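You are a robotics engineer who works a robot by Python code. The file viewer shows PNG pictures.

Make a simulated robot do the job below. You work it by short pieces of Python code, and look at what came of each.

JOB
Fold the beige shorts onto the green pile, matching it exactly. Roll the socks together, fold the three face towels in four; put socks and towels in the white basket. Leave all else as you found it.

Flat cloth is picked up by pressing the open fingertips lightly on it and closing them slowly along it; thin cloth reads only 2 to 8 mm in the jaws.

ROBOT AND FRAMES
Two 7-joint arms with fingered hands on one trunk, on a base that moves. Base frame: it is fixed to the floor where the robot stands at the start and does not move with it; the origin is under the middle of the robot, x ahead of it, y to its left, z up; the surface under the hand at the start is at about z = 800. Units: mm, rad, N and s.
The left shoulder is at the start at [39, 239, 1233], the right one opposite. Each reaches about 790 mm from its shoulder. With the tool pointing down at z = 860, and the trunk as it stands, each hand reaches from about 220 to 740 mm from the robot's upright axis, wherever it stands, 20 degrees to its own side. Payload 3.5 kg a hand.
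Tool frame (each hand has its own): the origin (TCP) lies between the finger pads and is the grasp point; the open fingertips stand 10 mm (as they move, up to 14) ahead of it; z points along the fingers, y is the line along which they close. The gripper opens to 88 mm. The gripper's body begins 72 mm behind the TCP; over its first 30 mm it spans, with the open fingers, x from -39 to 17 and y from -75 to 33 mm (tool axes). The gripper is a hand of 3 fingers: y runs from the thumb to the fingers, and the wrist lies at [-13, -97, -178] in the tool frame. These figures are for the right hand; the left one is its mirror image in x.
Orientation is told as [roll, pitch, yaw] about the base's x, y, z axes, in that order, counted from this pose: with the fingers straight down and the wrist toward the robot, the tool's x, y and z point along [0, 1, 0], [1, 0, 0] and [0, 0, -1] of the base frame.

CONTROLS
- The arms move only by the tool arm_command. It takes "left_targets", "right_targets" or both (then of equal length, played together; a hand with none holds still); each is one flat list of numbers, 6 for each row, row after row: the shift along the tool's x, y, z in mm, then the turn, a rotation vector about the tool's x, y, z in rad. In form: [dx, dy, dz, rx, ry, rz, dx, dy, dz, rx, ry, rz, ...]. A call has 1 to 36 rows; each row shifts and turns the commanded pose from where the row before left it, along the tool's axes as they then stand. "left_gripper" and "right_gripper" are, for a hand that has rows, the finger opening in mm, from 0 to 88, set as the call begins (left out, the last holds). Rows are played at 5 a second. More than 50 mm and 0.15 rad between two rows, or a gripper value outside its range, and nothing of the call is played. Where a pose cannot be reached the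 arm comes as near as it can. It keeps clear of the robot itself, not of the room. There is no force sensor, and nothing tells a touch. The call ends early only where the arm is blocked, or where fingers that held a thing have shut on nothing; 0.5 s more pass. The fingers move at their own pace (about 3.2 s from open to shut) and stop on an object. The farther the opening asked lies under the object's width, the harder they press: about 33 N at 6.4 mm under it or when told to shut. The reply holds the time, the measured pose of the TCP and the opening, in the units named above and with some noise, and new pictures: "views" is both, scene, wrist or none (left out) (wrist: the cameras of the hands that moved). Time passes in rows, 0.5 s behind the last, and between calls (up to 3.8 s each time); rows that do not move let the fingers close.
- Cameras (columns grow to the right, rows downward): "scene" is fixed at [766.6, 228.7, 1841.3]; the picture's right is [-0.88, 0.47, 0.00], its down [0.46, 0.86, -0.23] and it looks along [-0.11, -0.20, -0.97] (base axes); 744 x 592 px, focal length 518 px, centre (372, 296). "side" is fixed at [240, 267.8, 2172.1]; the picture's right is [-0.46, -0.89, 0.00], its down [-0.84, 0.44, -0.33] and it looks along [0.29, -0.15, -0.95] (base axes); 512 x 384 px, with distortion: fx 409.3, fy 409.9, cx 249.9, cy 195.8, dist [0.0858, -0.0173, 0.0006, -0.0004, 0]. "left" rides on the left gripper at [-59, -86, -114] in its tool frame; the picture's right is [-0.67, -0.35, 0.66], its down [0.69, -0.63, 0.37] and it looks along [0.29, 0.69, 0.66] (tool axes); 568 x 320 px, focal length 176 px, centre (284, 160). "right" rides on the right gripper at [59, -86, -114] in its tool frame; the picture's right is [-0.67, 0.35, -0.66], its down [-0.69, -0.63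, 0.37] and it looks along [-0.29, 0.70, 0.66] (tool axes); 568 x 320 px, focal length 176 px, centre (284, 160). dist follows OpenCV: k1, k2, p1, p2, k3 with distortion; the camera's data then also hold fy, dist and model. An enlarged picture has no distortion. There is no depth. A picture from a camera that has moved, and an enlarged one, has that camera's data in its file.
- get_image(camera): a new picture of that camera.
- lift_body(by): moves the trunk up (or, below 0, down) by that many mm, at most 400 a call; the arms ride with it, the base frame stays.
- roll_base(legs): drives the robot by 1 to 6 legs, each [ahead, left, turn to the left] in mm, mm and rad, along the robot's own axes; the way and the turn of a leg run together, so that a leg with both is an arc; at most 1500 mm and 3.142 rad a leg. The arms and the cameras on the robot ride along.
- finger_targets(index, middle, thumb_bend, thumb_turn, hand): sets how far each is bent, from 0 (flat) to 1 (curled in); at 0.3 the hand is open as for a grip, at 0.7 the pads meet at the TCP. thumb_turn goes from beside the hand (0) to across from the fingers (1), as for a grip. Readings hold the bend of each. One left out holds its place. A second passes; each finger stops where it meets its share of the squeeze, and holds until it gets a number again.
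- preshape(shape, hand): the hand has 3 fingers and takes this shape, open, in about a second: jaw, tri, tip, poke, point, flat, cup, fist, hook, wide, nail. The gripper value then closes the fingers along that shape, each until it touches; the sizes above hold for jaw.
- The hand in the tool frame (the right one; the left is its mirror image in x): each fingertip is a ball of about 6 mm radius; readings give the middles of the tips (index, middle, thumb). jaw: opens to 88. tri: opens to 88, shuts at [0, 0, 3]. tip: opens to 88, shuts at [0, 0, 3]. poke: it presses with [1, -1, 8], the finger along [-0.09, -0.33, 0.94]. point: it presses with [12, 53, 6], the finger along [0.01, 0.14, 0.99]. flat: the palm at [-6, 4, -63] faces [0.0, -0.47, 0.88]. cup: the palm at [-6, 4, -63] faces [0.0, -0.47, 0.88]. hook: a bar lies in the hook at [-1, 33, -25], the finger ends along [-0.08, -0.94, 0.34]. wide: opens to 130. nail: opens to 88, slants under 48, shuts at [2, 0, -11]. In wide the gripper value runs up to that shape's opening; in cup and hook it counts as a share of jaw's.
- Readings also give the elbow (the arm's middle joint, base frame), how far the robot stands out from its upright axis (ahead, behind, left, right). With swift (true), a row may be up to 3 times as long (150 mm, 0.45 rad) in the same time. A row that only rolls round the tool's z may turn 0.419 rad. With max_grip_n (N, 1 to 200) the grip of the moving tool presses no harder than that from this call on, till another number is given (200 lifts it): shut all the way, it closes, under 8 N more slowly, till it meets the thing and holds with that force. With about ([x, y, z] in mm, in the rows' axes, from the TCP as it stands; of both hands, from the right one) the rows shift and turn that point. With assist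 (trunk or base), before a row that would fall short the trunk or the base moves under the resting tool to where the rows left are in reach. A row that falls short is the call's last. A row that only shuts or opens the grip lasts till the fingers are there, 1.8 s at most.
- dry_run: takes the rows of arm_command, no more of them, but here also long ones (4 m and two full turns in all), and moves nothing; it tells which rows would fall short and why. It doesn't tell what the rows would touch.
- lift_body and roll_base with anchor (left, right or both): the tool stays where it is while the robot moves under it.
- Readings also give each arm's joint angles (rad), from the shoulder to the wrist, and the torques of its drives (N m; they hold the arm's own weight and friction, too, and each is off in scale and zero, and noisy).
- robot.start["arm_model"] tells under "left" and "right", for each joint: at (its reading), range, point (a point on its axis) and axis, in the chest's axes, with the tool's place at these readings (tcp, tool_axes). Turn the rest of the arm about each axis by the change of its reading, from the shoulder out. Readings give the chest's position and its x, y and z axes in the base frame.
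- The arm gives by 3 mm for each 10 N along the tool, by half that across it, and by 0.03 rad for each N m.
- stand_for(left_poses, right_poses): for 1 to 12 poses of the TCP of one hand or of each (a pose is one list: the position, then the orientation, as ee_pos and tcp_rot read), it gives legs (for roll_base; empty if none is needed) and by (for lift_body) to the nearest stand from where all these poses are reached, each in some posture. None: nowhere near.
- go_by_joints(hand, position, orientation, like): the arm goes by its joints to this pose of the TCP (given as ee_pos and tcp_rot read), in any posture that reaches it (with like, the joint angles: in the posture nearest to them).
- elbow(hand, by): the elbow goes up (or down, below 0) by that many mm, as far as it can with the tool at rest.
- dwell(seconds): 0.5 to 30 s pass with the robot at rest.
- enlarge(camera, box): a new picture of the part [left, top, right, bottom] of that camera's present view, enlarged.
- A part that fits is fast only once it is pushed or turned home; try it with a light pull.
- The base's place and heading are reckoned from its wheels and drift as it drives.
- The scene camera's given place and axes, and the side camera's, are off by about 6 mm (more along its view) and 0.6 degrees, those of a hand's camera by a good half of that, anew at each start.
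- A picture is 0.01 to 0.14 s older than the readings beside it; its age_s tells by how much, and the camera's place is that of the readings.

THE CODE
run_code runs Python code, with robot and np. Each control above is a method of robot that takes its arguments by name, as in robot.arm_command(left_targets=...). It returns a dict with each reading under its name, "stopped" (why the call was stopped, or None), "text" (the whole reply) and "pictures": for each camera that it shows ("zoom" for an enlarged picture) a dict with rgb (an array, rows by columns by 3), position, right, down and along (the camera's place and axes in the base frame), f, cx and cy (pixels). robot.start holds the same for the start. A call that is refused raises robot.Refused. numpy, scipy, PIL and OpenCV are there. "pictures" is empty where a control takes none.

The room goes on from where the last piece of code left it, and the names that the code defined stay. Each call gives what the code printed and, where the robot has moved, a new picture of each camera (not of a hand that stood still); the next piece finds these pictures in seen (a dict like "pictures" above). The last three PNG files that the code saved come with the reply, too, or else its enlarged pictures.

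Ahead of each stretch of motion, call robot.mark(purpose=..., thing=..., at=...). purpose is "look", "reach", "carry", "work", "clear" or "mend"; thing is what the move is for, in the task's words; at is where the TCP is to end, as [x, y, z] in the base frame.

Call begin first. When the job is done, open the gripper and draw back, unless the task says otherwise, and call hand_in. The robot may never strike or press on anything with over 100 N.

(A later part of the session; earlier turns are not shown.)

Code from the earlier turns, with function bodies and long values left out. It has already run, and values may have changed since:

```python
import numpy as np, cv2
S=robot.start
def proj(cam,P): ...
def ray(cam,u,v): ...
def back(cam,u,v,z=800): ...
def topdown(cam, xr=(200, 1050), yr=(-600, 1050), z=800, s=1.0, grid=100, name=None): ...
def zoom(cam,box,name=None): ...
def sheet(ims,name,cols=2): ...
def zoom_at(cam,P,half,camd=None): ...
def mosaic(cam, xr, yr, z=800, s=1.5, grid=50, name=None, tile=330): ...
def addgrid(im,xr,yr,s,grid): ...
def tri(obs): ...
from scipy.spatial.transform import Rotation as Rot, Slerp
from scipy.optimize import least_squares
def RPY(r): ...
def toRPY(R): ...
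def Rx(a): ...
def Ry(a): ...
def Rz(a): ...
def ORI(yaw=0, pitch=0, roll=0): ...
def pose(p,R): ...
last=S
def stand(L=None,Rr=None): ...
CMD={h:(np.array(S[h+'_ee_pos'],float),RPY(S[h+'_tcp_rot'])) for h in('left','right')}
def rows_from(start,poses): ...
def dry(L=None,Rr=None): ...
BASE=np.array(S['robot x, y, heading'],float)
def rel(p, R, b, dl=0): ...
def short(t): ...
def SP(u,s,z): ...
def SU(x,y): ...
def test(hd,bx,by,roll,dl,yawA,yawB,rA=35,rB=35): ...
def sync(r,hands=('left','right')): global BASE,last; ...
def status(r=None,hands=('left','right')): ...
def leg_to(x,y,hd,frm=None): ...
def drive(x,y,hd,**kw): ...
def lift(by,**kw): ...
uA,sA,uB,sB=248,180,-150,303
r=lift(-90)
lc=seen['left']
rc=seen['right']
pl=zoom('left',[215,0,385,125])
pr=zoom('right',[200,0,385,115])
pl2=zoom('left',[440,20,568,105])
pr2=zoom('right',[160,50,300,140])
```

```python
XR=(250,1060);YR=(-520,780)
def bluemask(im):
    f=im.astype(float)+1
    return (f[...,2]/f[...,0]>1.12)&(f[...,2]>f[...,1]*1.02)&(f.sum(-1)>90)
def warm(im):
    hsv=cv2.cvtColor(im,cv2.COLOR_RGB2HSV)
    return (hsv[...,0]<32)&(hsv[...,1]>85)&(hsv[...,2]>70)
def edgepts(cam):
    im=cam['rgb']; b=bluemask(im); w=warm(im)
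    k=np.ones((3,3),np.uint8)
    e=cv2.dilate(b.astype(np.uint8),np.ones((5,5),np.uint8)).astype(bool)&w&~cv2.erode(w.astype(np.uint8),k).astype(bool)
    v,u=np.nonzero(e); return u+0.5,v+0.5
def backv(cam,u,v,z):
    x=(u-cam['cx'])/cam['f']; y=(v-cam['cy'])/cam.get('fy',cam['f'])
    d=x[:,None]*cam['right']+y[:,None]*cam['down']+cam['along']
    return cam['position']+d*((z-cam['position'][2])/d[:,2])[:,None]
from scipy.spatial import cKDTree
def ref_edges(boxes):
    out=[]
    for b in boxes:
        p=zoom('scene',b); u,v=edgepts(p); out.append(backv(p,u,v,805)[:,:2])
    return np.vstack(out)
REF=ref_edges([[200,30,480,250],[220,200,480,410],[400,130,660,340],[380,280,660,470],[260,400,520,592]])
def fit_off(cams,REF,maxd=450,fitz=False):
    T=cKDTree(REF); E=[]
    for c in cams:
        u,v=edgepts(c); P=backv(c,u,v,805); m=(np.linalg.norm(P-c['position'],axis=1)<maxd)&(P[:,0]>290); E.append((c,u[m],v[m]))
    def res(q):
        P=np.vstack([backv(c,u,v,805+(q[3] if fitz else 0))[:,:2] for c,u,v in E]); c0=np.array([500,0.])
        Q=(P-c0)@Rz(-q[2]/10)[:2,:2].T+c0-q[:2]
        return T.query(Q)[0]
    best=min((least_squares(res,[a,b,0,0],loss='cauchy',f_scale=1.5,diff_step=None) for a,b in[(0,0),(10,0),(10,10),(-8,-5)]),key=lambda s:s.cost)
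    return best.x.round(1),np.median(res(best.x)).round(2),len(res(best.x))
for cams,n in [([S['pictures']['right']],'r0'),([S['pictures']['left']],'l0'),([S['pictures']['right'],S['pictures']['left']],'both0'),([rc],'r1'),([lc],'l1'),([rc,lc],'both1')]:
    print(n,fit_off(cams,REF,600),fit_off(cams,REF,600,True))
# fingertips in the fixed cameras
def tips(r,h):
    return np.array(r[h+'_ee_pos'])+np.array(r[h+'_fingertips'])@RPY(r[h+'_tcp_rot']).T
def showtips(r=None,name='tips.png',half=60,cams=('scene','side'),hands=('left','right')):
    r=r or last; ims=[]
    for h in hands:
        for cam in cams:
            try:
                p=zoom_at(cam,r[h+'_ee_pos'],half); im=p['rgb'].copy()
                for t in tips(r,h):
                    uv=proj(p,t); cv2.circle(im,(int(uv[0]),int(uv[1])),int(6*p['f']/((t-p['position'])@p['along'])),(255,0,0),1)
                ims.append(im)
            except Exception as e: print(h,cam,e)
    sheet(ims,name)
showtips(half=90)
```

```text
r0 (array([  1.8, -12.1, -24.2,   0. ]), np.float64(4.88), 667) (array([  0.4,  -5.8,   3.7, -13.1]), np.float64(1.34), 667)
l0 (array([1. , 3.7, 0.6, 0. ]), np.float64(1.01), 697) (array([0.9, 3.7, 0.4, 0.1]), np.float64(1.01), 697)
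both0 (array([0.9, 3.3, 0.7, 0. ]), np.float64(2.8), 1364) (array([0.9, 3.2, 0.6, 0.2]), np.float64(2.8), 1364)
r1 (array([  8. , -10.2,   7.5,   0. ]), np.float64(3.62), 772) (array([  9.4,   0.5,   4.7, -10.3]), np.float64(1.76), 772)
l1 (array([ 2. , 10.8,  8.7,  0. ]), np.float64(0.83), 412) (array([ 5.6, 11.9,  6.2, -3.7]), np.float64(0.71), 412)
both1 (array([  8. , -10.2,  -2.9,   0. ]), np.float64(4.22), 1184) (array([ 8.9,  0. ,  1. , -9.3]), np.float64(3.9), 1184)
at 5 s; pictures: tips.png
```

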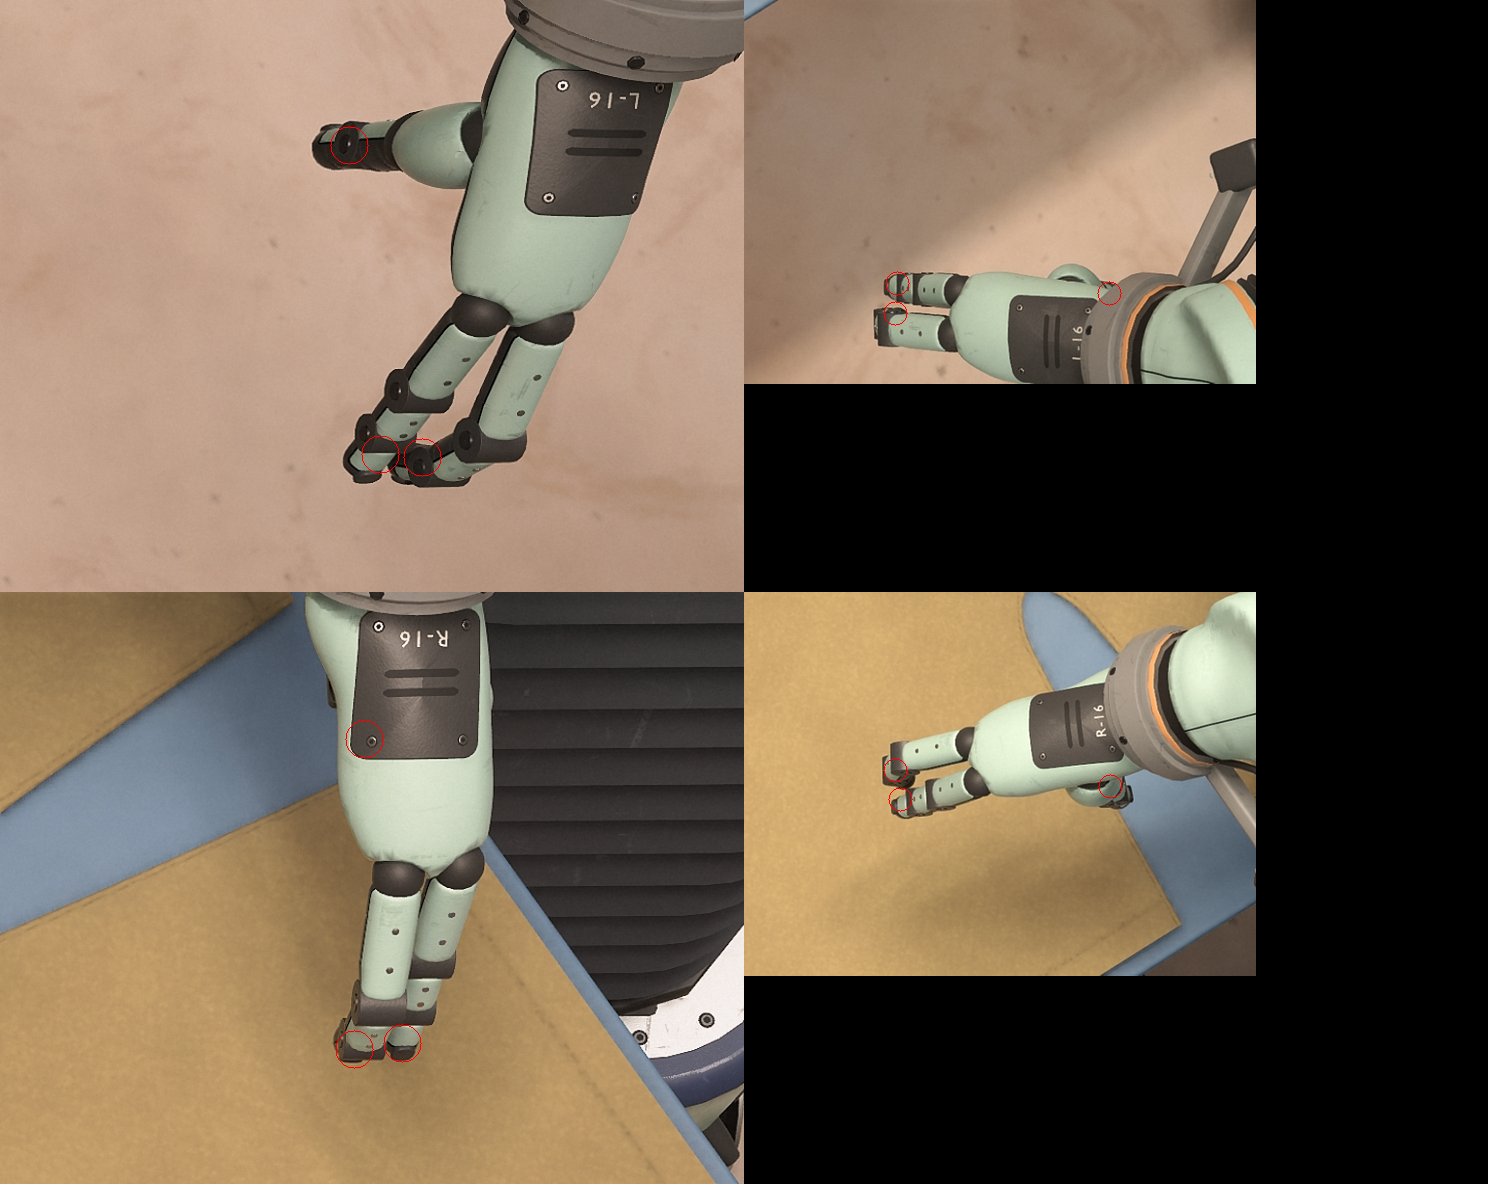

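```python
from scipy.ndimage import gaussian_filter1d
def plan(wps,vmax=42,wmax=0.135,rnd=0.06,ease=True,n=None):
    """wps: {hand:[(p,R),...]} equal counts; start is CMD. Corners rounded; hands in step."""
    hs=list(wps); K=len(wps[hs[0]]); W={h:[CMD[h]]+[(np.array(p,float),R) for p,R in wps[h]] for h in hs}
    vs=vmax if isinstance(vmax,(list,tuple)) else [vmax]*K
    d=[max(max(np.linalg.norm(W[h][k+1][0]-W[h][k][0])/vs[k],Rot.from_matrix(W[h][k][1].T@W[h][k+1][1]).magnitude()/wmax) for h in hs)+1e-3 for k in range(K)]
    T=np.r_[0,np.cumsum(d)]; pad=1.0 if ease else 0
    tot=T[-1]+2*pad; N=n or max(1,int(np.ceil(tot-0.3*pad)))
    M=600; tt=np.linspace(-pad,T[-1]+pad,M); out={}
    sig=(0.55 if ease else 0.3)/(tt[1]-tt[0])
    for h in hs:
        P=np.array([w[0] for w in W[h]]); tc=np.clip(tt,0,T[-1])
        Pp=np.stack([np.interp(tc,T,P[:,i]) for i in range(3)],1)
        Q=Slerp(T,Rot.from_matrix([w[1] for w in W[h]]))(tc).as_quat()
        for i in range(1,M):
            if Q[i]@Q[i-1]<0: Q[i]=-Q[i]
        Pp=gaussian_filter1d(Pp,sig,axis=0,mode='nearest'); Q=gaussian_filter1d(Q,sig,axis=0,mode='nearest')
        idx=np.round(np.linspace(0,M-1,N+1)).astype(int)[1:]
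        out[h]=[(Pp[i],Rot.from_quat(Q[i]).as_matrix()) for i in idx]; out[h][-1]=W[h][-1]
    return out
LOG=[]
def play(paths,gl=None,gr=None,check=True,views=None,quiet=False,**kw):
    global last
    hs=list(paths); N=len(paths[hs[0]]); r=None
    for i in range(0,N,36):
        a={h+'_targets':rows_from(CMD[h],paths[h][i:i+36]) for h in hs}
        if check:
            t=robot.dry_run(**a)['text']
            if 'every row is in reach' not in t: raise RuntimeError(t)
        if gl is not None: a['left_gripper']=float(gl)
        if gr is not None: a['right_gripper']=float(gr)
        if views: a['views']=views
        r=robot.arm_command(**a,**kw); last=r
        for h in hs: CMD[h]=paths[h][i:i+36][-1]
        if r['stopped']: print('STOPPED',r['stopped']); break
    if not quiet: status(r,hs)
    return r
def go(L=None,R=None,gl=None,gr=None,vmax=42,wmax=0.135,hold=0,n=None,**kw):
    w={}
    if L: w['left']=L
    if R: w['right']=R
    p=plan(w,vmax,wmax,n=n)
    for h in p: p[h]+= [p[h][-1]]*hold
    return play(p,gl,gr,**kw)
def grip(gl=None,gr=None,rows=1,**kw):
    p={}
    if gl is not None: p['left']=[CMD['left']]*rows
    if gr is not None: p['right']=[CMD['right']]*rows
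    return play(p,gl,gr,check=False,**kw)
def mark(purpose,thing,at): robot.mark(purpose=purpose,thing=thing,at=[float(v) for v in at])
OFF=np.array([4,3,0.])   # odometry frame minus scene-camera frame
uA,sA,uB,sB=245,180,-145,302
RA=ORI(12);RB=ORI(5)
mark('reach','beige shorts',SP(uA,sA,812)+OFF)
r=go(L=[(SP(uB,sB,850)+OFF,RB)],R=[(SP(uA,sA,850)+OFF,RA)],gl=56,gr=56)
```

```text
t 8.4 stopped None base [48.6, -307.2, 1.098] chest [59.1, -292.6, 1140.2]
left [353.6, 158.7, 849.3] err [-1.5 -0.2 -0.7] rpy [0.2 0.5 4.9] w 57.8 elbow [-15.0, 83.0, 968.0] tips [[-4.9, 33.6, 4.2], [9.0, 34.4, 3.7], [-0.1, -34.7, 3.3]]
right [749.5, 58.4, 850.4] err [-1.2  1.9  0.4] rpy [ 0.1  0.1 12.3] w 58.1 elbow [558.0, -248.0, 1038.0] tips [[5.8, 33.3, 2.7], [-8.9, 34.0, 2.7], [-0.2, -33.8, 3.0]]
at 8 s; pictures: scene, right, left, side
```

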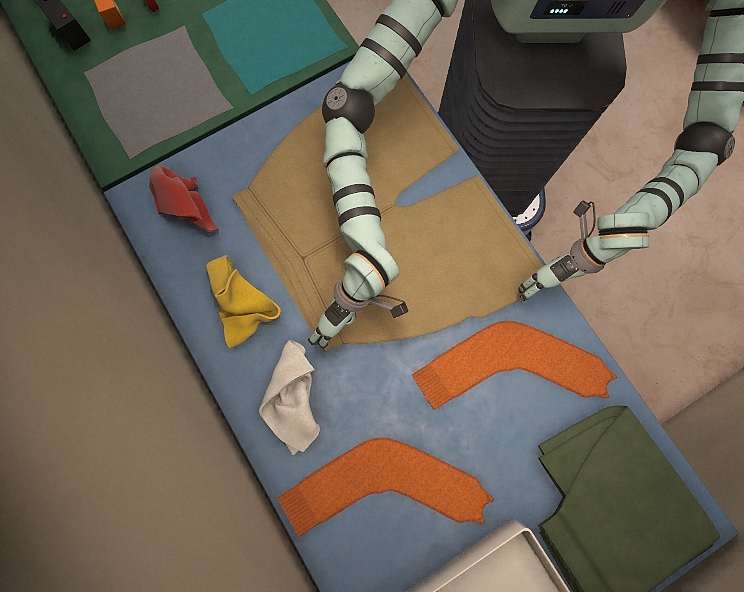

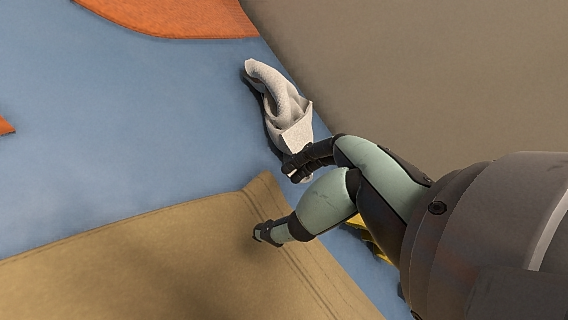

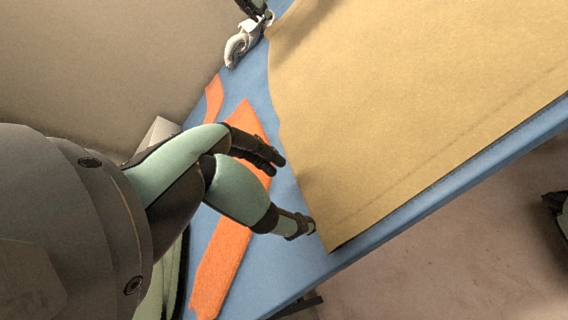

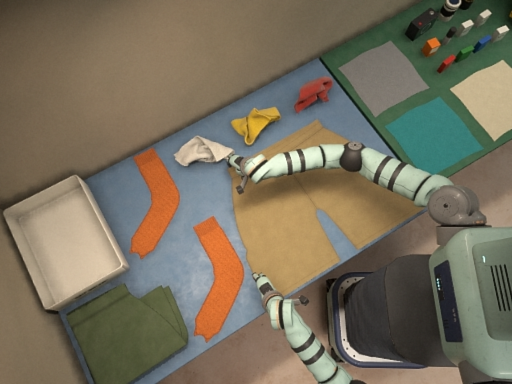

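```python
def landing(h,z=805,r=None,half=110,at=None,s=3):
    r=r or last; c=robot.get_image(camera=h)['pictures'][h]
    P=np.array(at if at is not None else r[h+'_ee_pos'],float); P0=np.array([P[0],P[1],z])
    xr=(P[0]-half,P[0]+half); yr=(P[1]-half,P[1]+half)
    im=topdown(c,xr,yr,z,s,grid=20)
    for t in tips(r,h)-np.array(r[h+'_ee_pos'])+P:
        cv2.circle(im,(int((yr[1]-t[1])*s),int((xr[1]-t[0])*s)),6*s,(255,0,0),1)
    return im
sheet([landing('left'),landing('right')],'z1.png')
zl=zoom('left',[270,190,400,290]); zr=zoom('right',[200,130,330,230])
sheet([zl['rgb'],zr['rgb']],'z2.png')
print(fit_off([seen['left']],REF,400,True),fit_off([seen['right']],REF,400,True))
```

```text
(array([ 3.4,  8.3,  7. , -2.8]), np.float64(0.45), 546) (array([  5.5,  -2.1,   2.6, -11. ]), np.float64(0.76), 578)
at 8 s; pictures: z1.png, z2.png
```

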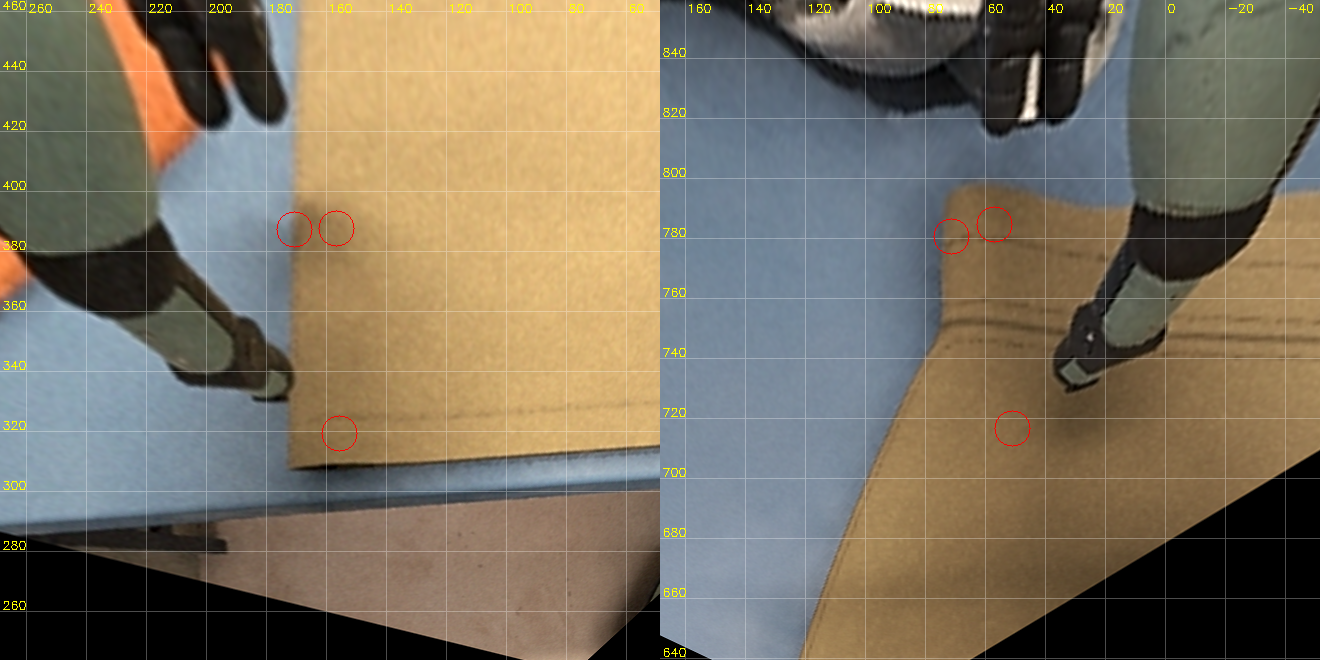

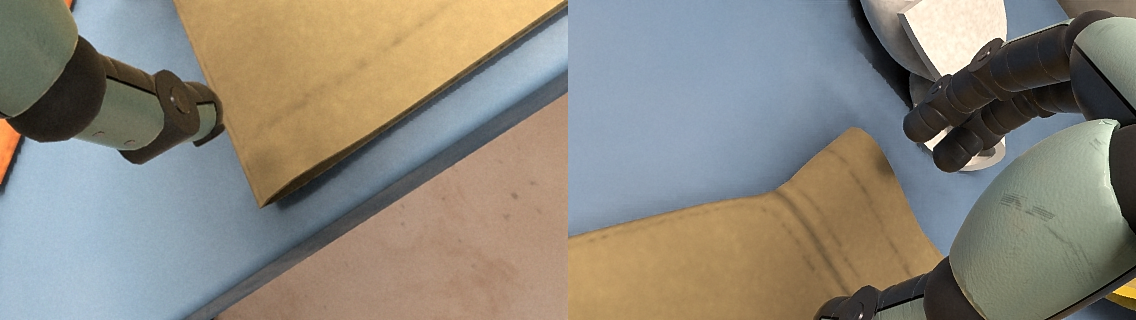

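```python
sA,sB=176,297
r0=robot.get_image(camera='left')
tq0={h:np.array(last[h+'_joint torques']) for h in CMD}
r=go(L=[(SP(uB,sB,811)+OFF,RB)],R=[(SP(uA,sA,811)+OFF,RA)],vmax=14,hold=1)
for h in CMD: print(h,tq0[h],r[h+'_joint torques'],r[h+'_bend'])
def handzoom(name='z2.png',hands=('left','right')):
    ims=[]
    for h in hands:
        ims.append(zoom(h,[205,125,375,260] if h=='left' else [193,125,363,260])['rgb'])
    sheet(ims,name)
handzoom()
```

```text
t 10.1 stopped None base [48.6, -307.2, 1.098] chest [58.6, -293.0, 1140.1]
left [354.0, 153.1, 811.4] err [-1.3 -0.8  0.4] rpy [0.1 0.3 4.9] w 57.5 elbow [-21.0, 81.0, 961.0] tips [[-4.9, 33.6, 4.2], [9.0, 34.4, 3.7], [-0.1, -34.7, 3.3]]
right [748.9, 54.0, 811.9] err [-2.   1.5  0.9] rpy [ 0.1  0.  12.3] w 41.5 elbow [551.0, -248.0, 1023.1] tips [[4.3, 26.7, 3.7], [-8.2, 29.4, 3.5], [-0.6, -24.3, 3.2]]
left [13.67  0.83  3.93  3.54  0.05  0.38 -0.12] [11.58, 0.43, 2.91, 2.74, 0.05, 0.08, -0.15] [0.44, 0.45, 0.44, 0.99]
right [ 9.55  5.19  4.37  2.32 -0.23 -0.05  0.3 ] [8.89, 4.75, 3.59, 1.91, 0.02, 0.01, 0.23] [0.52, 0.49, 0.49, 1.0]
at 10 s; pictures: scene, right, left, side, z2.png
```

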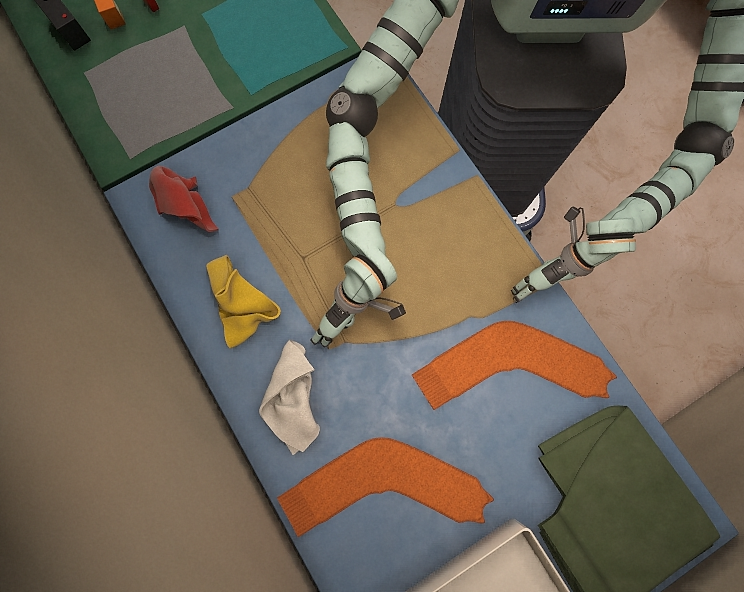

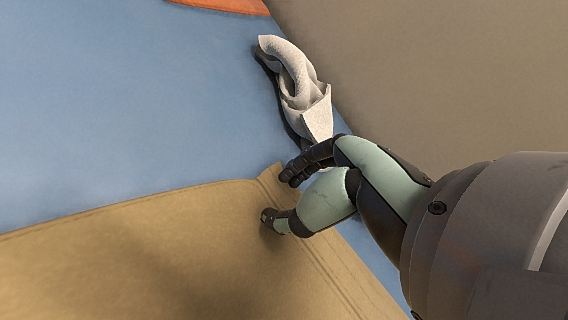

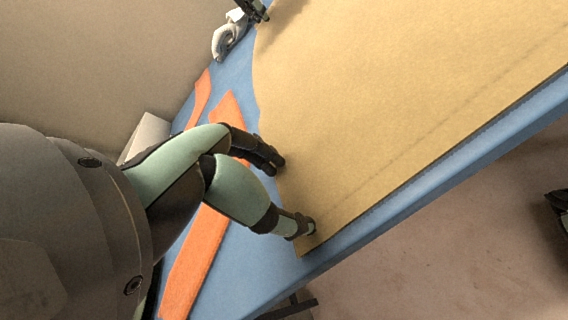

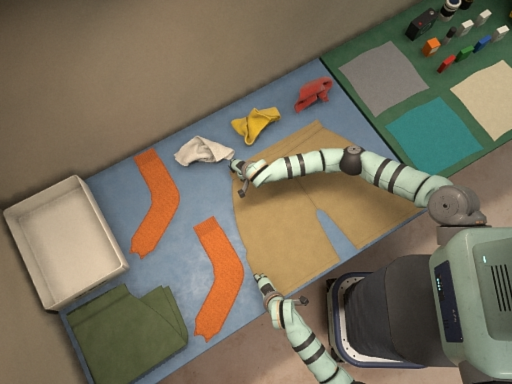

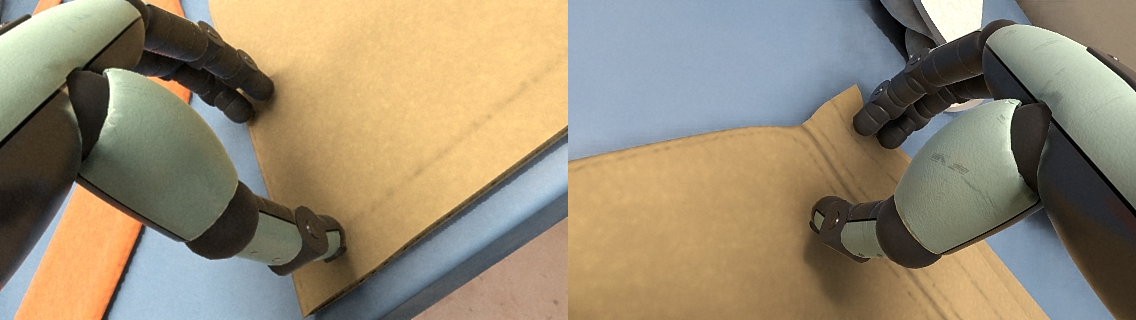

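```python
pl_=(SP(uB,sB,809)+OFF,RB); pr_=(SP(uA,sA,809)+OFF,RA)
r=play({'left':[pl_]*10,'right':[pr_]*10},gl=0,gr=0)
for h in CMD: print(h,r[h+'_joint torques'],r[h+'_bend'])
handzoom()
```

```text
t 13.0 stopped None base [48.6, -307.2, 1.098] chest [57.5, -294.3, 1140.2]
left [354.6, 152.3, 812.4] err [-0.7 -1.6  3.4] rpy [0.1 0.2 4.9] w 5.8 elbow [-20.0, 80.0, 962.0] tips [[-5.2, 16.0, 3.1], [8.6, 2.3, 4.7], [0.0, -12.3, 2.7]]
right [748.6, 54.3, 813.2] err [-2.3  1.8  4.2] rpy [ 0.3  0.  12.3] w 0.0 elbow [551.0, -247.0, 1023.0] tips [[5.6, 7.3, 4.0], [-9.1, -1.2, 0.3], [3.0, -3.5, 1.1]]
left [9.86, 1.68, 2.0, 0.57, -0.37, -0.81, -0.17] [0.61, 0.7, 0.67, 1.0]
right [6.93, 4.01, 2.59, 0.92, 0.27, -0.18, 0.12] [0.68, 0.73, 0.69, 1.0]
at 13 s; pictures: scene, right, left, side, z2.png
```

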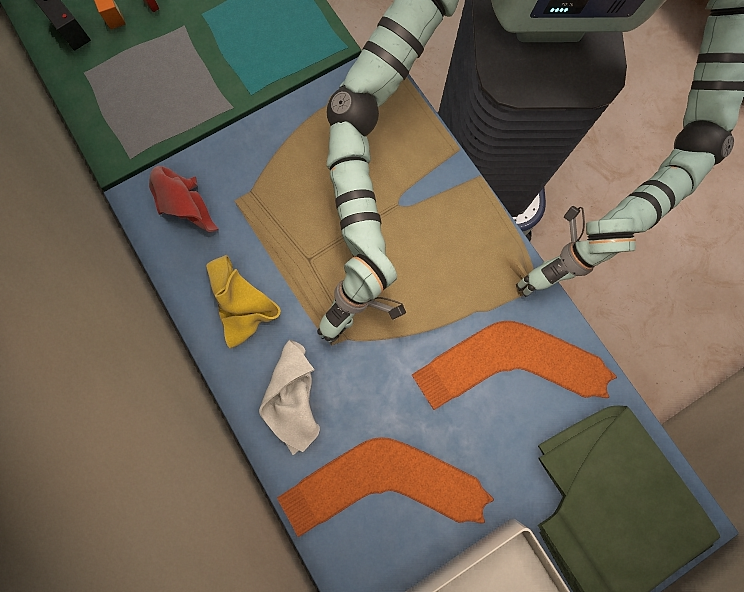

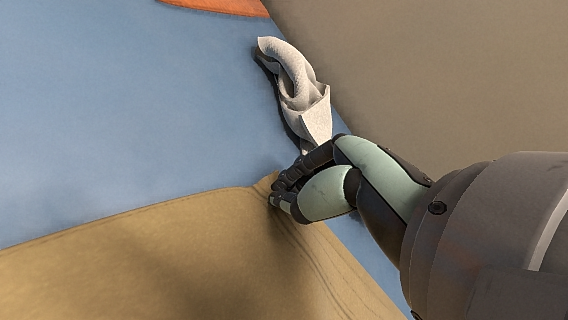

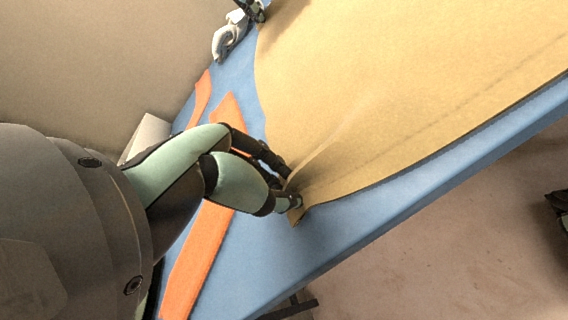

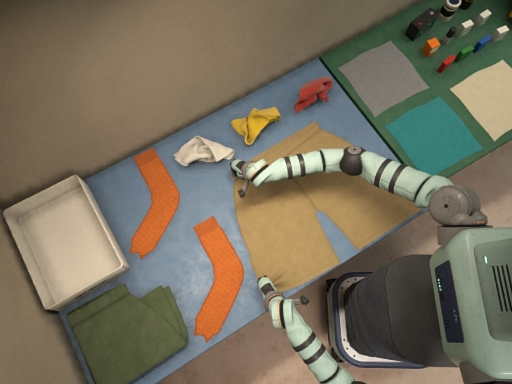

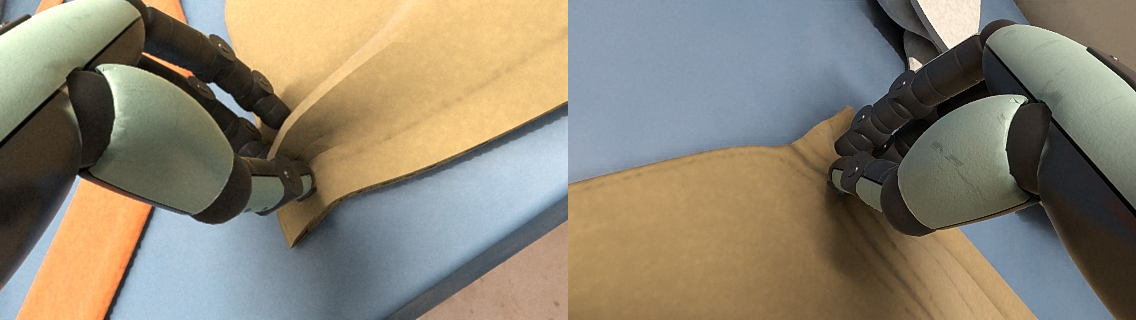

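```python
SH1=mosaic('scene',(270,870),(-550,250),z=802,s=1.6,name='shorts.png')
a=zoom_at('scene',last['right_ee_pos'],70); b=zoom_at('side',last['right_ee_pos'],70); c=zoom_at('left',last['right_ee_pos'],70); d=zoom_at('scene',last['left_ee_pos'],70)
sheet([a['rgb'],d['rgb'],b['rgb'],c['rgb']],'z1.png')
```

```text
at 14 s; pictures: shorts.png, z1.png
```

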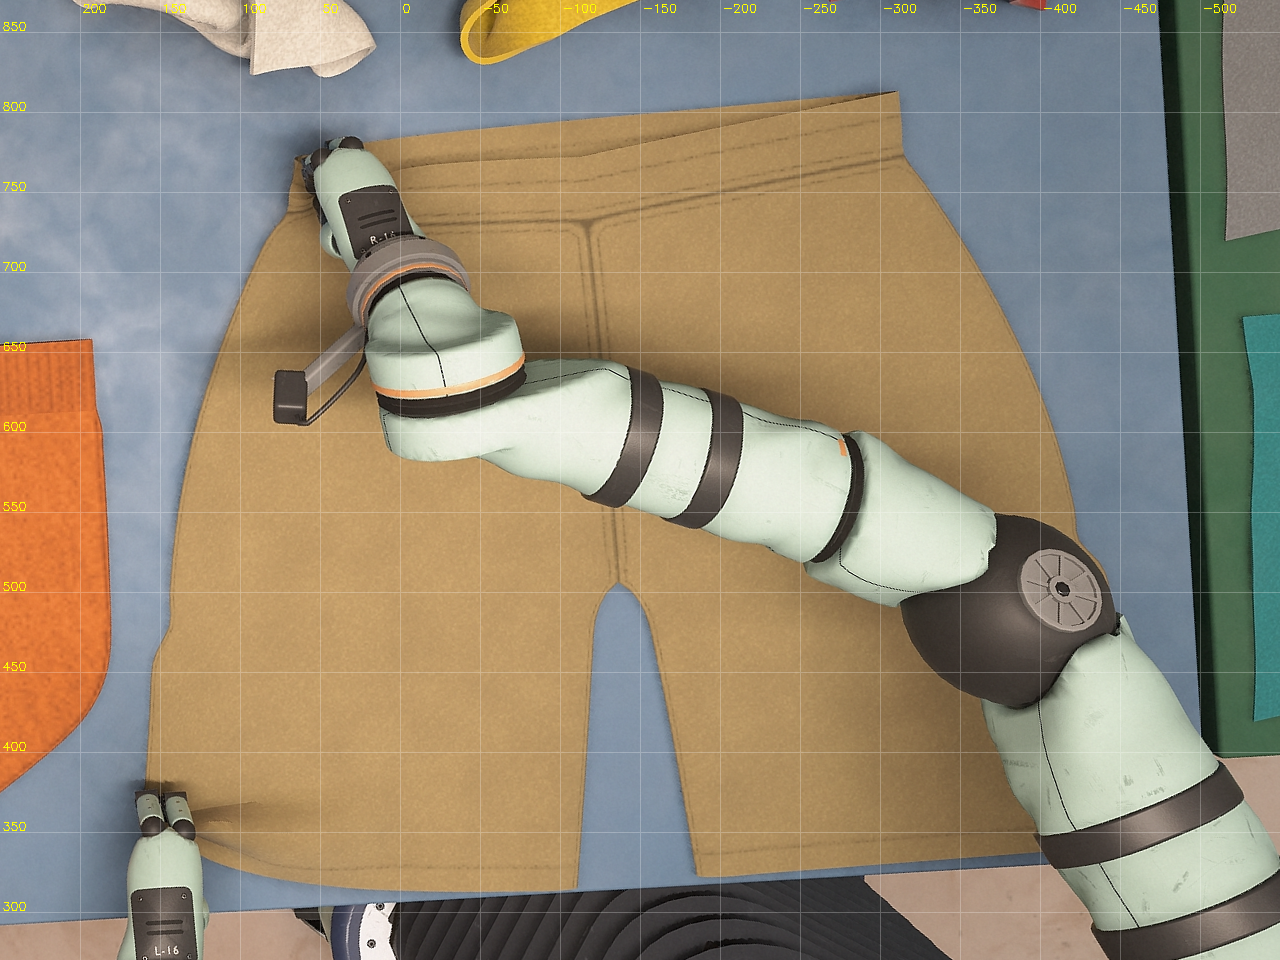

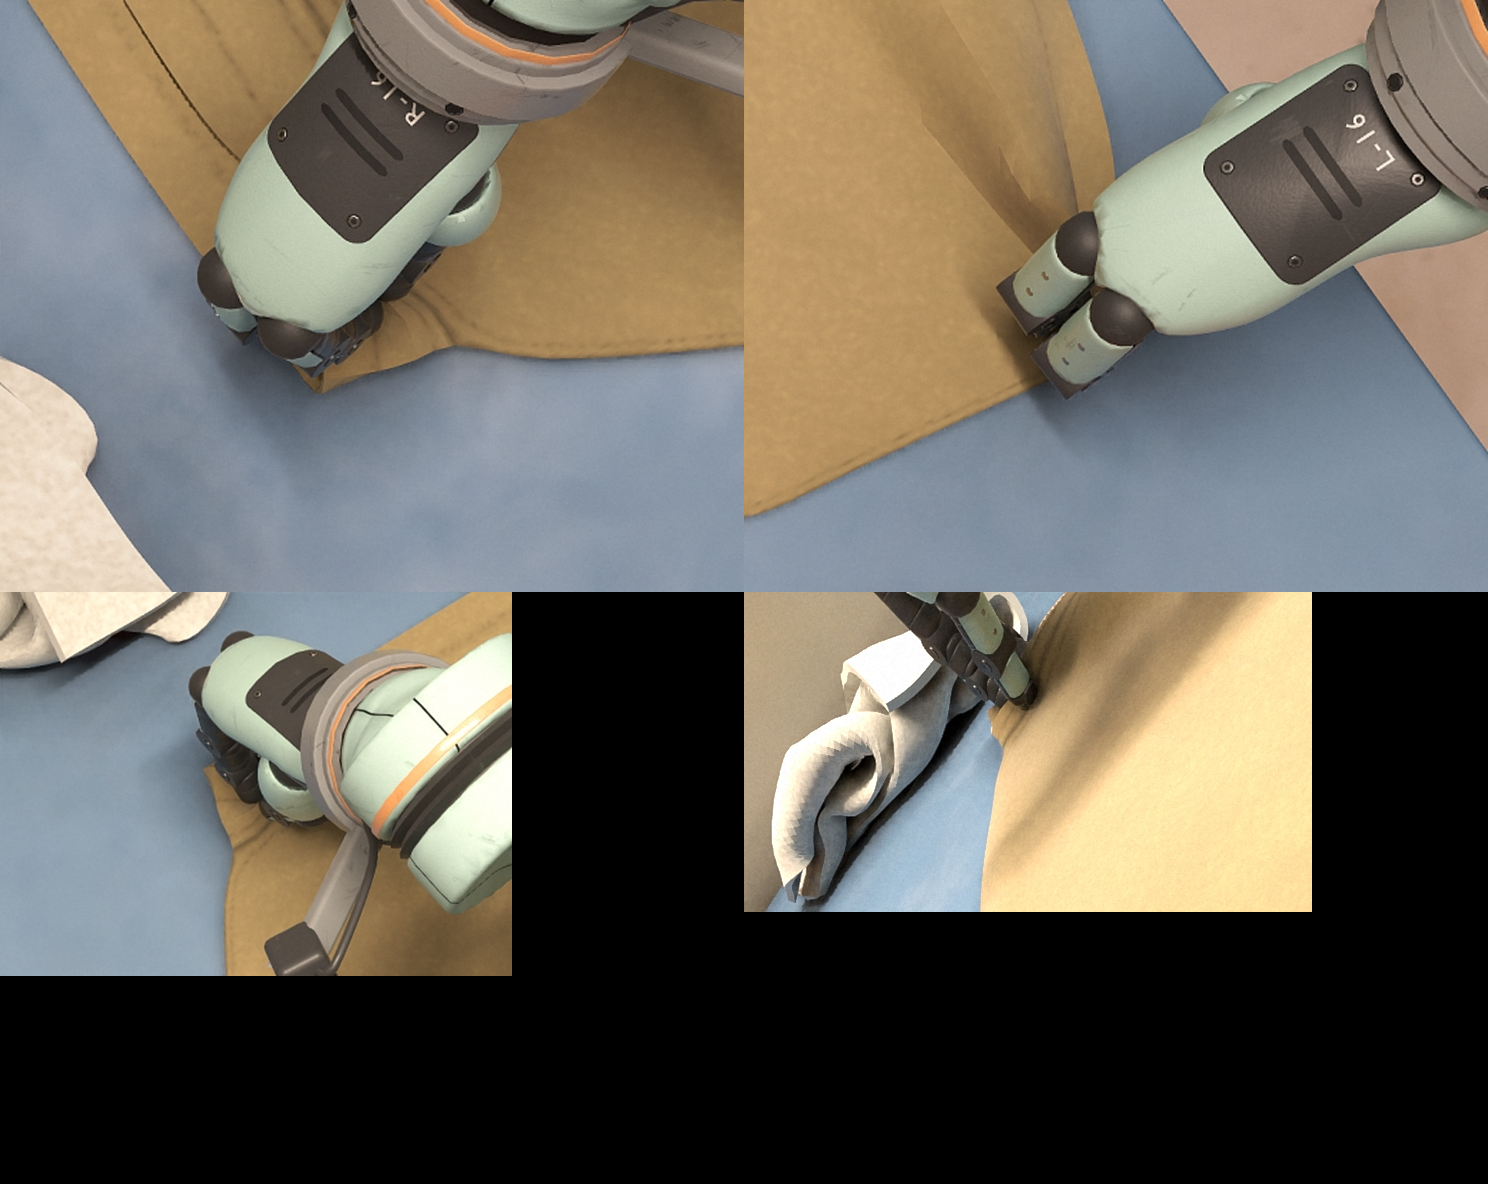

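```python
RA=ORI(8)
A0=np.array([720,48,0.])+[3,2,0]
mark('mend','beige shorts',A0+[0,0,809])
p=CMD['right'][0]
r=go(R=[(p+[0,0,14],CMD['right'][1])],vmax=14,quiet=True)
r=go(R=[(A0+[0,0,823],RA)],gr=66,vmax=4,quiet=True)
r=go(R=[(A0+[0,0,809],RA)],vmax=10)
pl0=CMD['left'][0].copy()
N=13
r=play({'left':[(pl0+np.array([20,1,4])*min(1,(k+1)/11),RB) for k in range(N)],'right':[(A0+[0,0,809]+np.array([-13,-2,0])*min(1,(k+1)/11),RA) for k in range(N)]},gr=0)
handzoom()
```

```text
t 18.0 stopped None base [48.6, -307.2, 1.098] chest [58.2, -293.8, 1140.2]
right [720.8, 51.3, 811.0] err [-2.2  1.3  2. ] rpy [ 0.1 -0.2  8.1] w 66.3 elbow [548.0, -253.0, 1012.0] tips [[5.7, 38.7, 3.1], [-9.2, 38.4, 3.5], [0.5, -39.8, 3.5]]
t 21.8 stopped None base [48.5, -307.3, 1.098] chest [58.0, -293.3, 1140.1]
left [374.2, 154.2, 812.6] err [-1.1 -0.7 -0.4] rpy [0.1 0.5 4.9] w 0.0 elbow [1.0, 77.0, 971.0] tips [[-6.7, 7.8, 1.7], [8.3, -0.6, 3.9], [-2.4, -4.7, 0.6]]
right [708.1, 49.4, 812.4] err [-1.9  1.4  3.4] rpy [ 0.1 -0.1  8. ] w 0.0 elbow [549.0, -259.0, 1009.0] tips [[4.8, 2.5, 2.7], [-9.9, 3.1, 2.9], [-1.4, -13.3, 2.9]]
at 22 s; pictures: scene, right, left, side, z2.png
```

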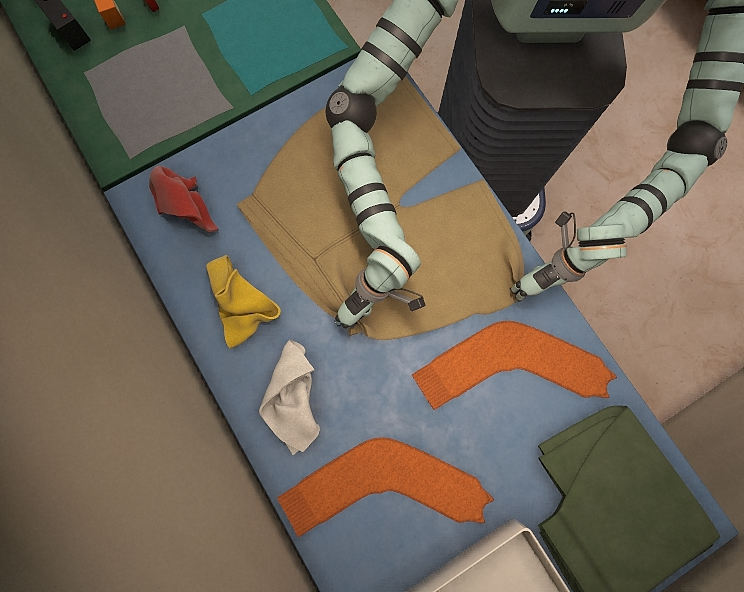

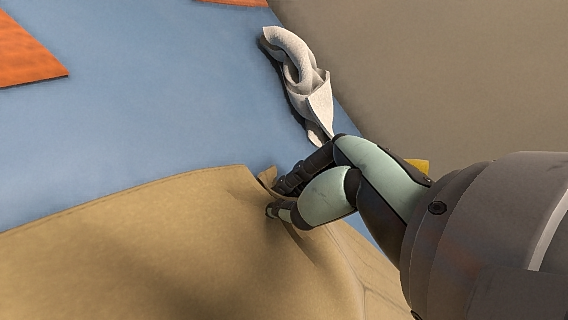

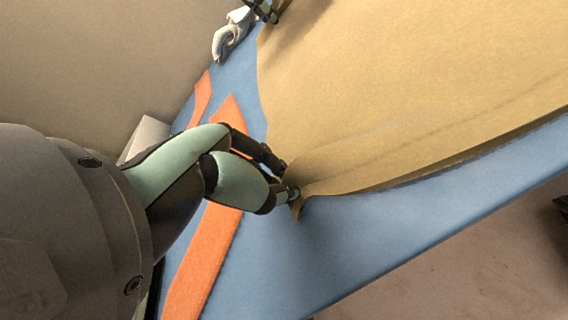

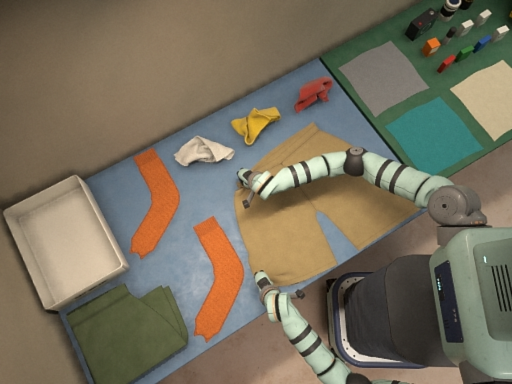

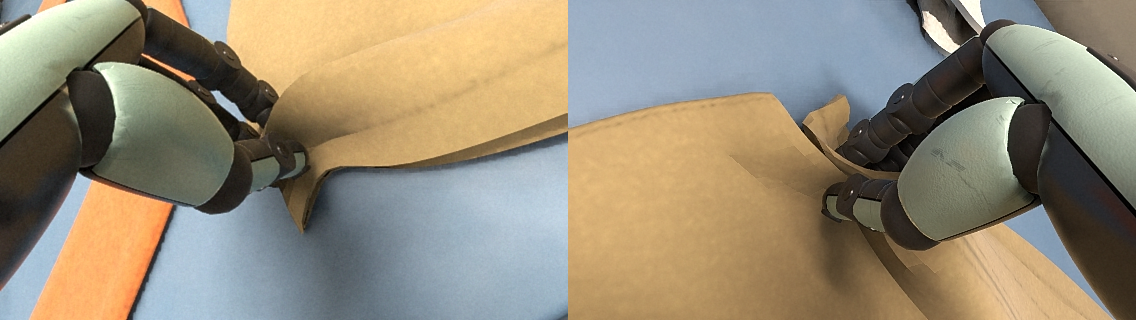

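```python
SH1=mosaic('scene',(270,870),(-550,250),z=803,s=1.6,name='shorts.png')
SH2=mosaic('side',(270,870),(-550,250),z=803,s=1.6,name='shorts2.png')
```

```text
at 22 s; pictures: shorts.png, shorts2.png
```

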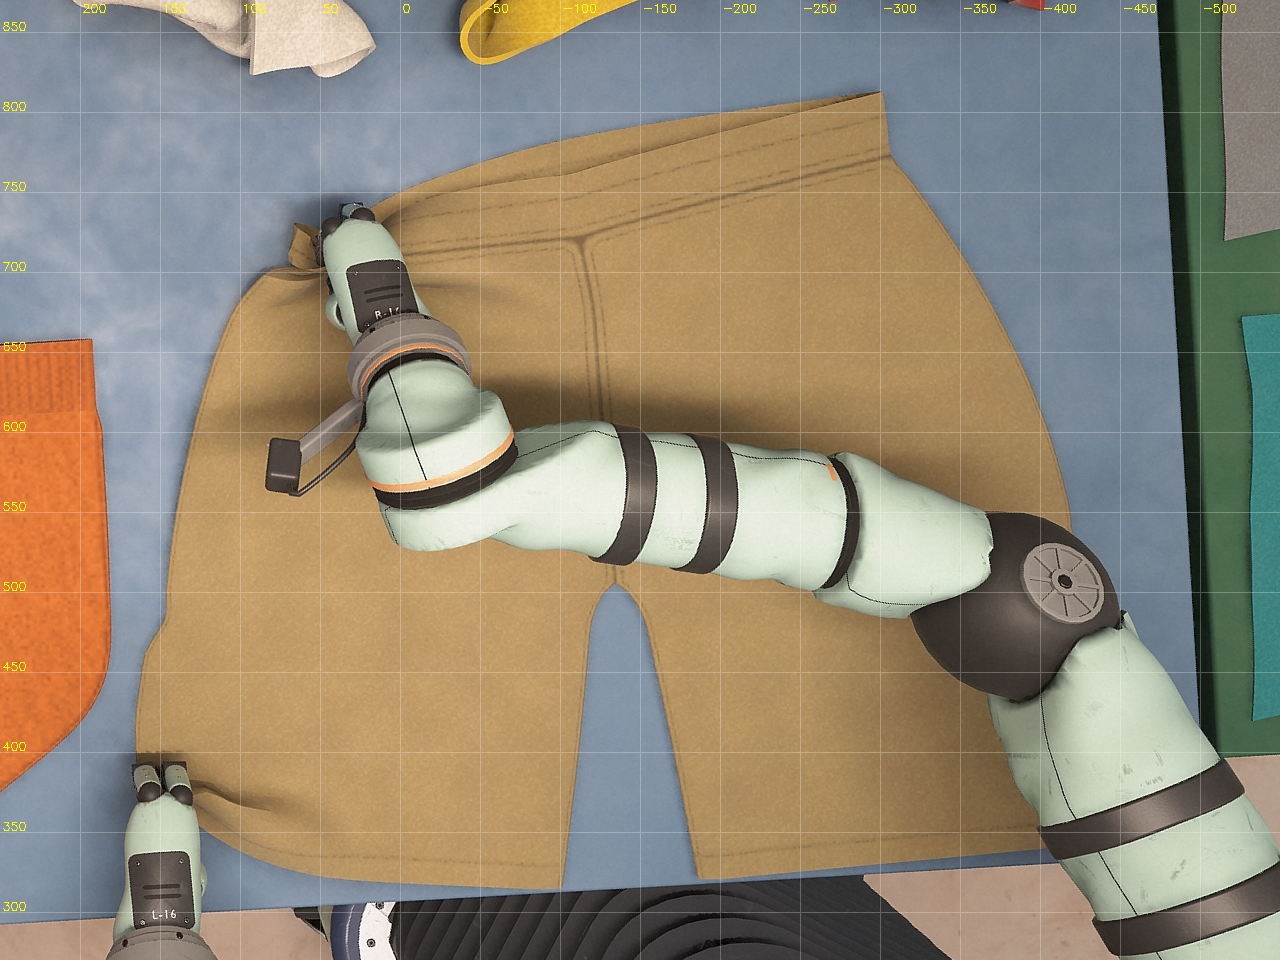

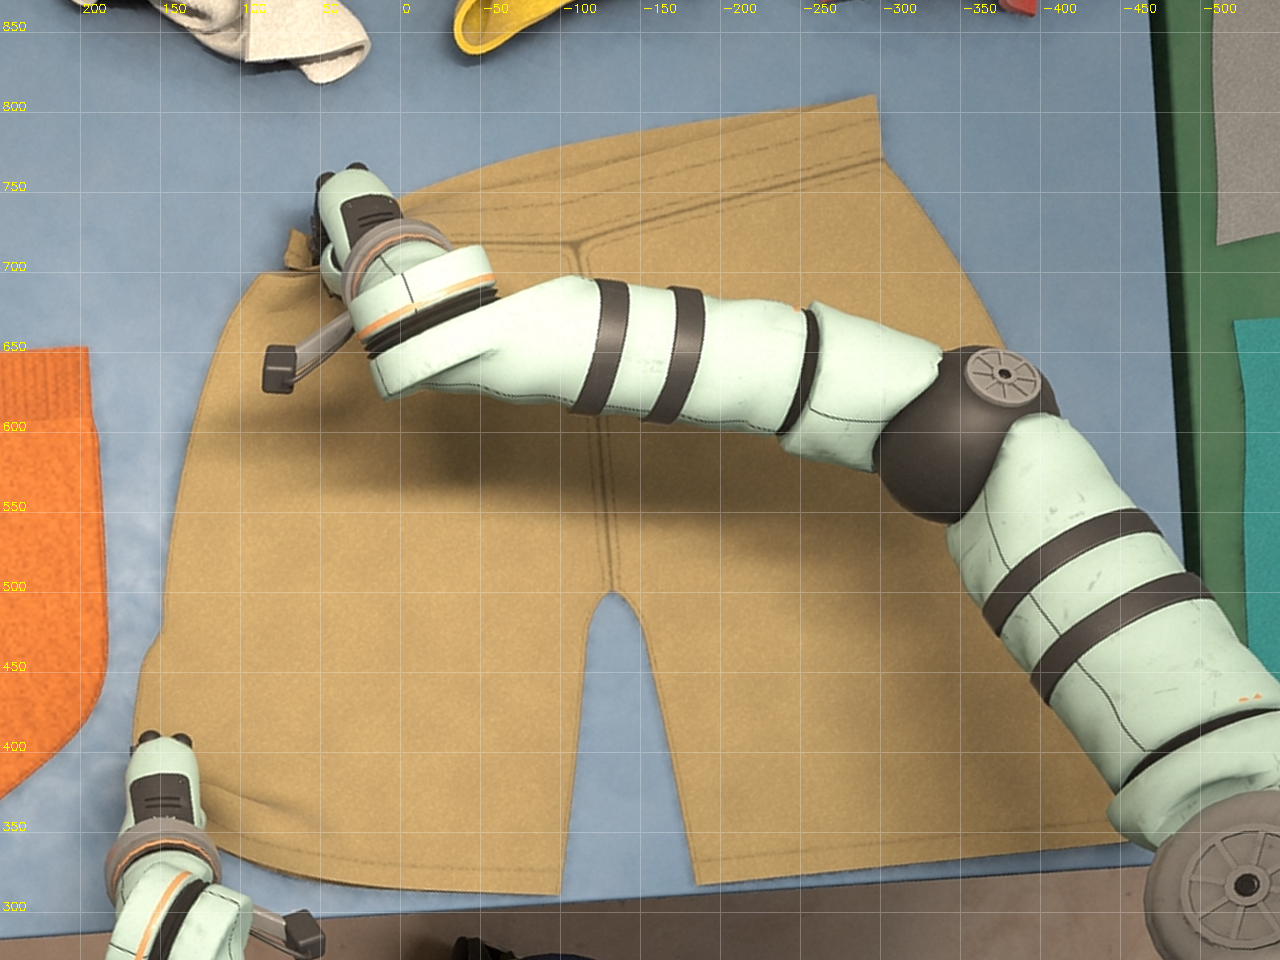

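```python
C2=np.array([506,-134.]); th=np.radians(5.2); eu=np.array([np.cos(th),np.sin(th)]); ev=np.array([-eu[1],eu[0]])
print([SU(*(CMD[h][0]-OFF)[:2]) for h in CMD])
uA,uB=215,-108
def FA(s,h,t,yaw=8): return (SP(uA,s,812+h)+OFF, Rz(5)@Rx(t)@ORI(yaw-5))
def FB(s,h,t,yaw=5): return (SP(uB,s,812+h)+OFF, Rz(5)@Rx(t)@ORI(yaw-5))
A1=[FA(158,18,3),FA(146,60,12),FA(125,100,25),FA(100,128,35)]
B1=[FB(290,28,3),FB(250,130,12),FB(180,215,25),FB(100,265,35)]
def st3(tA,tB):
    return [FA(-100,128,35),FA(-125,105,45),FA(-150,70,55),FA(-165,42,tA-4),FA(-171,22,tA)],[FB(-100,265,35),FB(-180,215,45),FB(-250,130,55),FB(-285,60,tB-4),FB(-297,22,tB)]
hd=np.degrees(BASE[2])
for roll in (340,400,460):
  for tA,tB in((60,60),(72,72)):
    b2=(BASE[0]+roll*0.05,BASE[1]-roll,hd); A3,B3=st3(tA,tB)
    print(roll,tA,short(dry(L=B1+[rel(p,R,b2) for p,R in B3],Rr=A1+[rel(p,R,b2) for p,R in A3])))
```

```text
[(np.float64(-108.2), np.float64(296.9)), (np.float64(215.4), np.float64(160.1))]
340 60 left hand would fall short: row 8, 9 (row 8: the arm would meet the robot's body; short by 39.0 mm and 0.0 rad; no clear posture reaches the last pose from here; it does with the base -71.0 mm ahead a
340 72 left hand would fall short: row 8, 9 (row 8: the arm would meet the robot's body; short by 59.0 mm and 0.157 rad; no clear posture reaches the last pose from here; it does with the base -71.0 mm ahead
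400 60 every row is in reach
400 72 left hand would fall short: row 9 (row 9: the arm would meet the robot's body; short by 20.0 mm and 0.035 rad; no clear posture reaches the last pose from here; it does with the base -71.0 mm ahead an
460 60 every row is in reach
460 72 every row is in reach
at 22 s; pictures: scene, side
```

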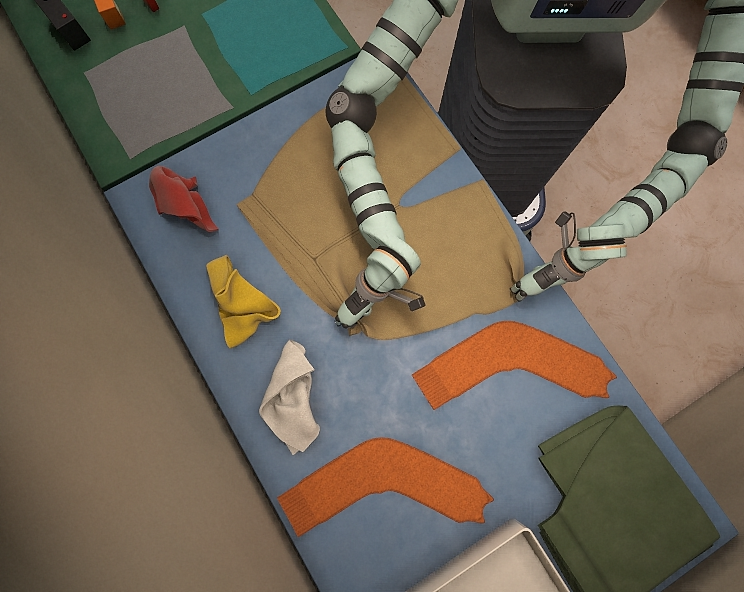

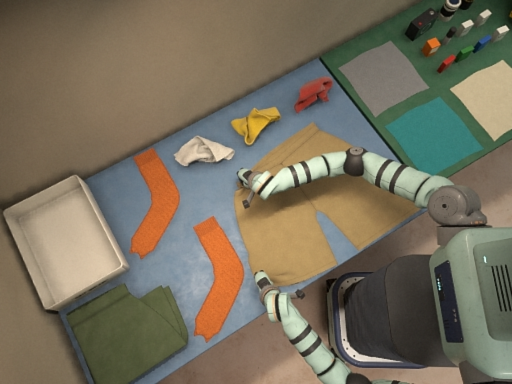

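```python
mark('work','beige shorts',A1[-1][0])
r=go(L=B1[:2],R=A1[:2],vmax=25)
handzoom()
```

```text
t 23.9 stopped None base [48.5, -307.3, 1.098] chest [59.4, -292.9, 1140.5]
left [379.5, 107.7, 940.6] err [-0.3 -0.5 -1.4] rpy [11.7  0.4  5. ] w 0.0 elbow [15.0, 99.9, 1019.0] tips [[-6.7, 7.8, 1.7], [8.3, -0.6, 3.9], [-2.4, -4.7, 0.6]]
right [709.0, 35.5, 872.5] err [-1.9  1.6  0.5] rpy [11.7 -0.3  8. ] w 0.0 elbow [571.0, -312.0, 1027.0] tips [[4.7, 0.7, 2.9], [-8.7, 4.5, 3.8], [-1.4, -13.3, 2.9]]
at 24 s; pictures: scene, right, left, side, z2.png
```

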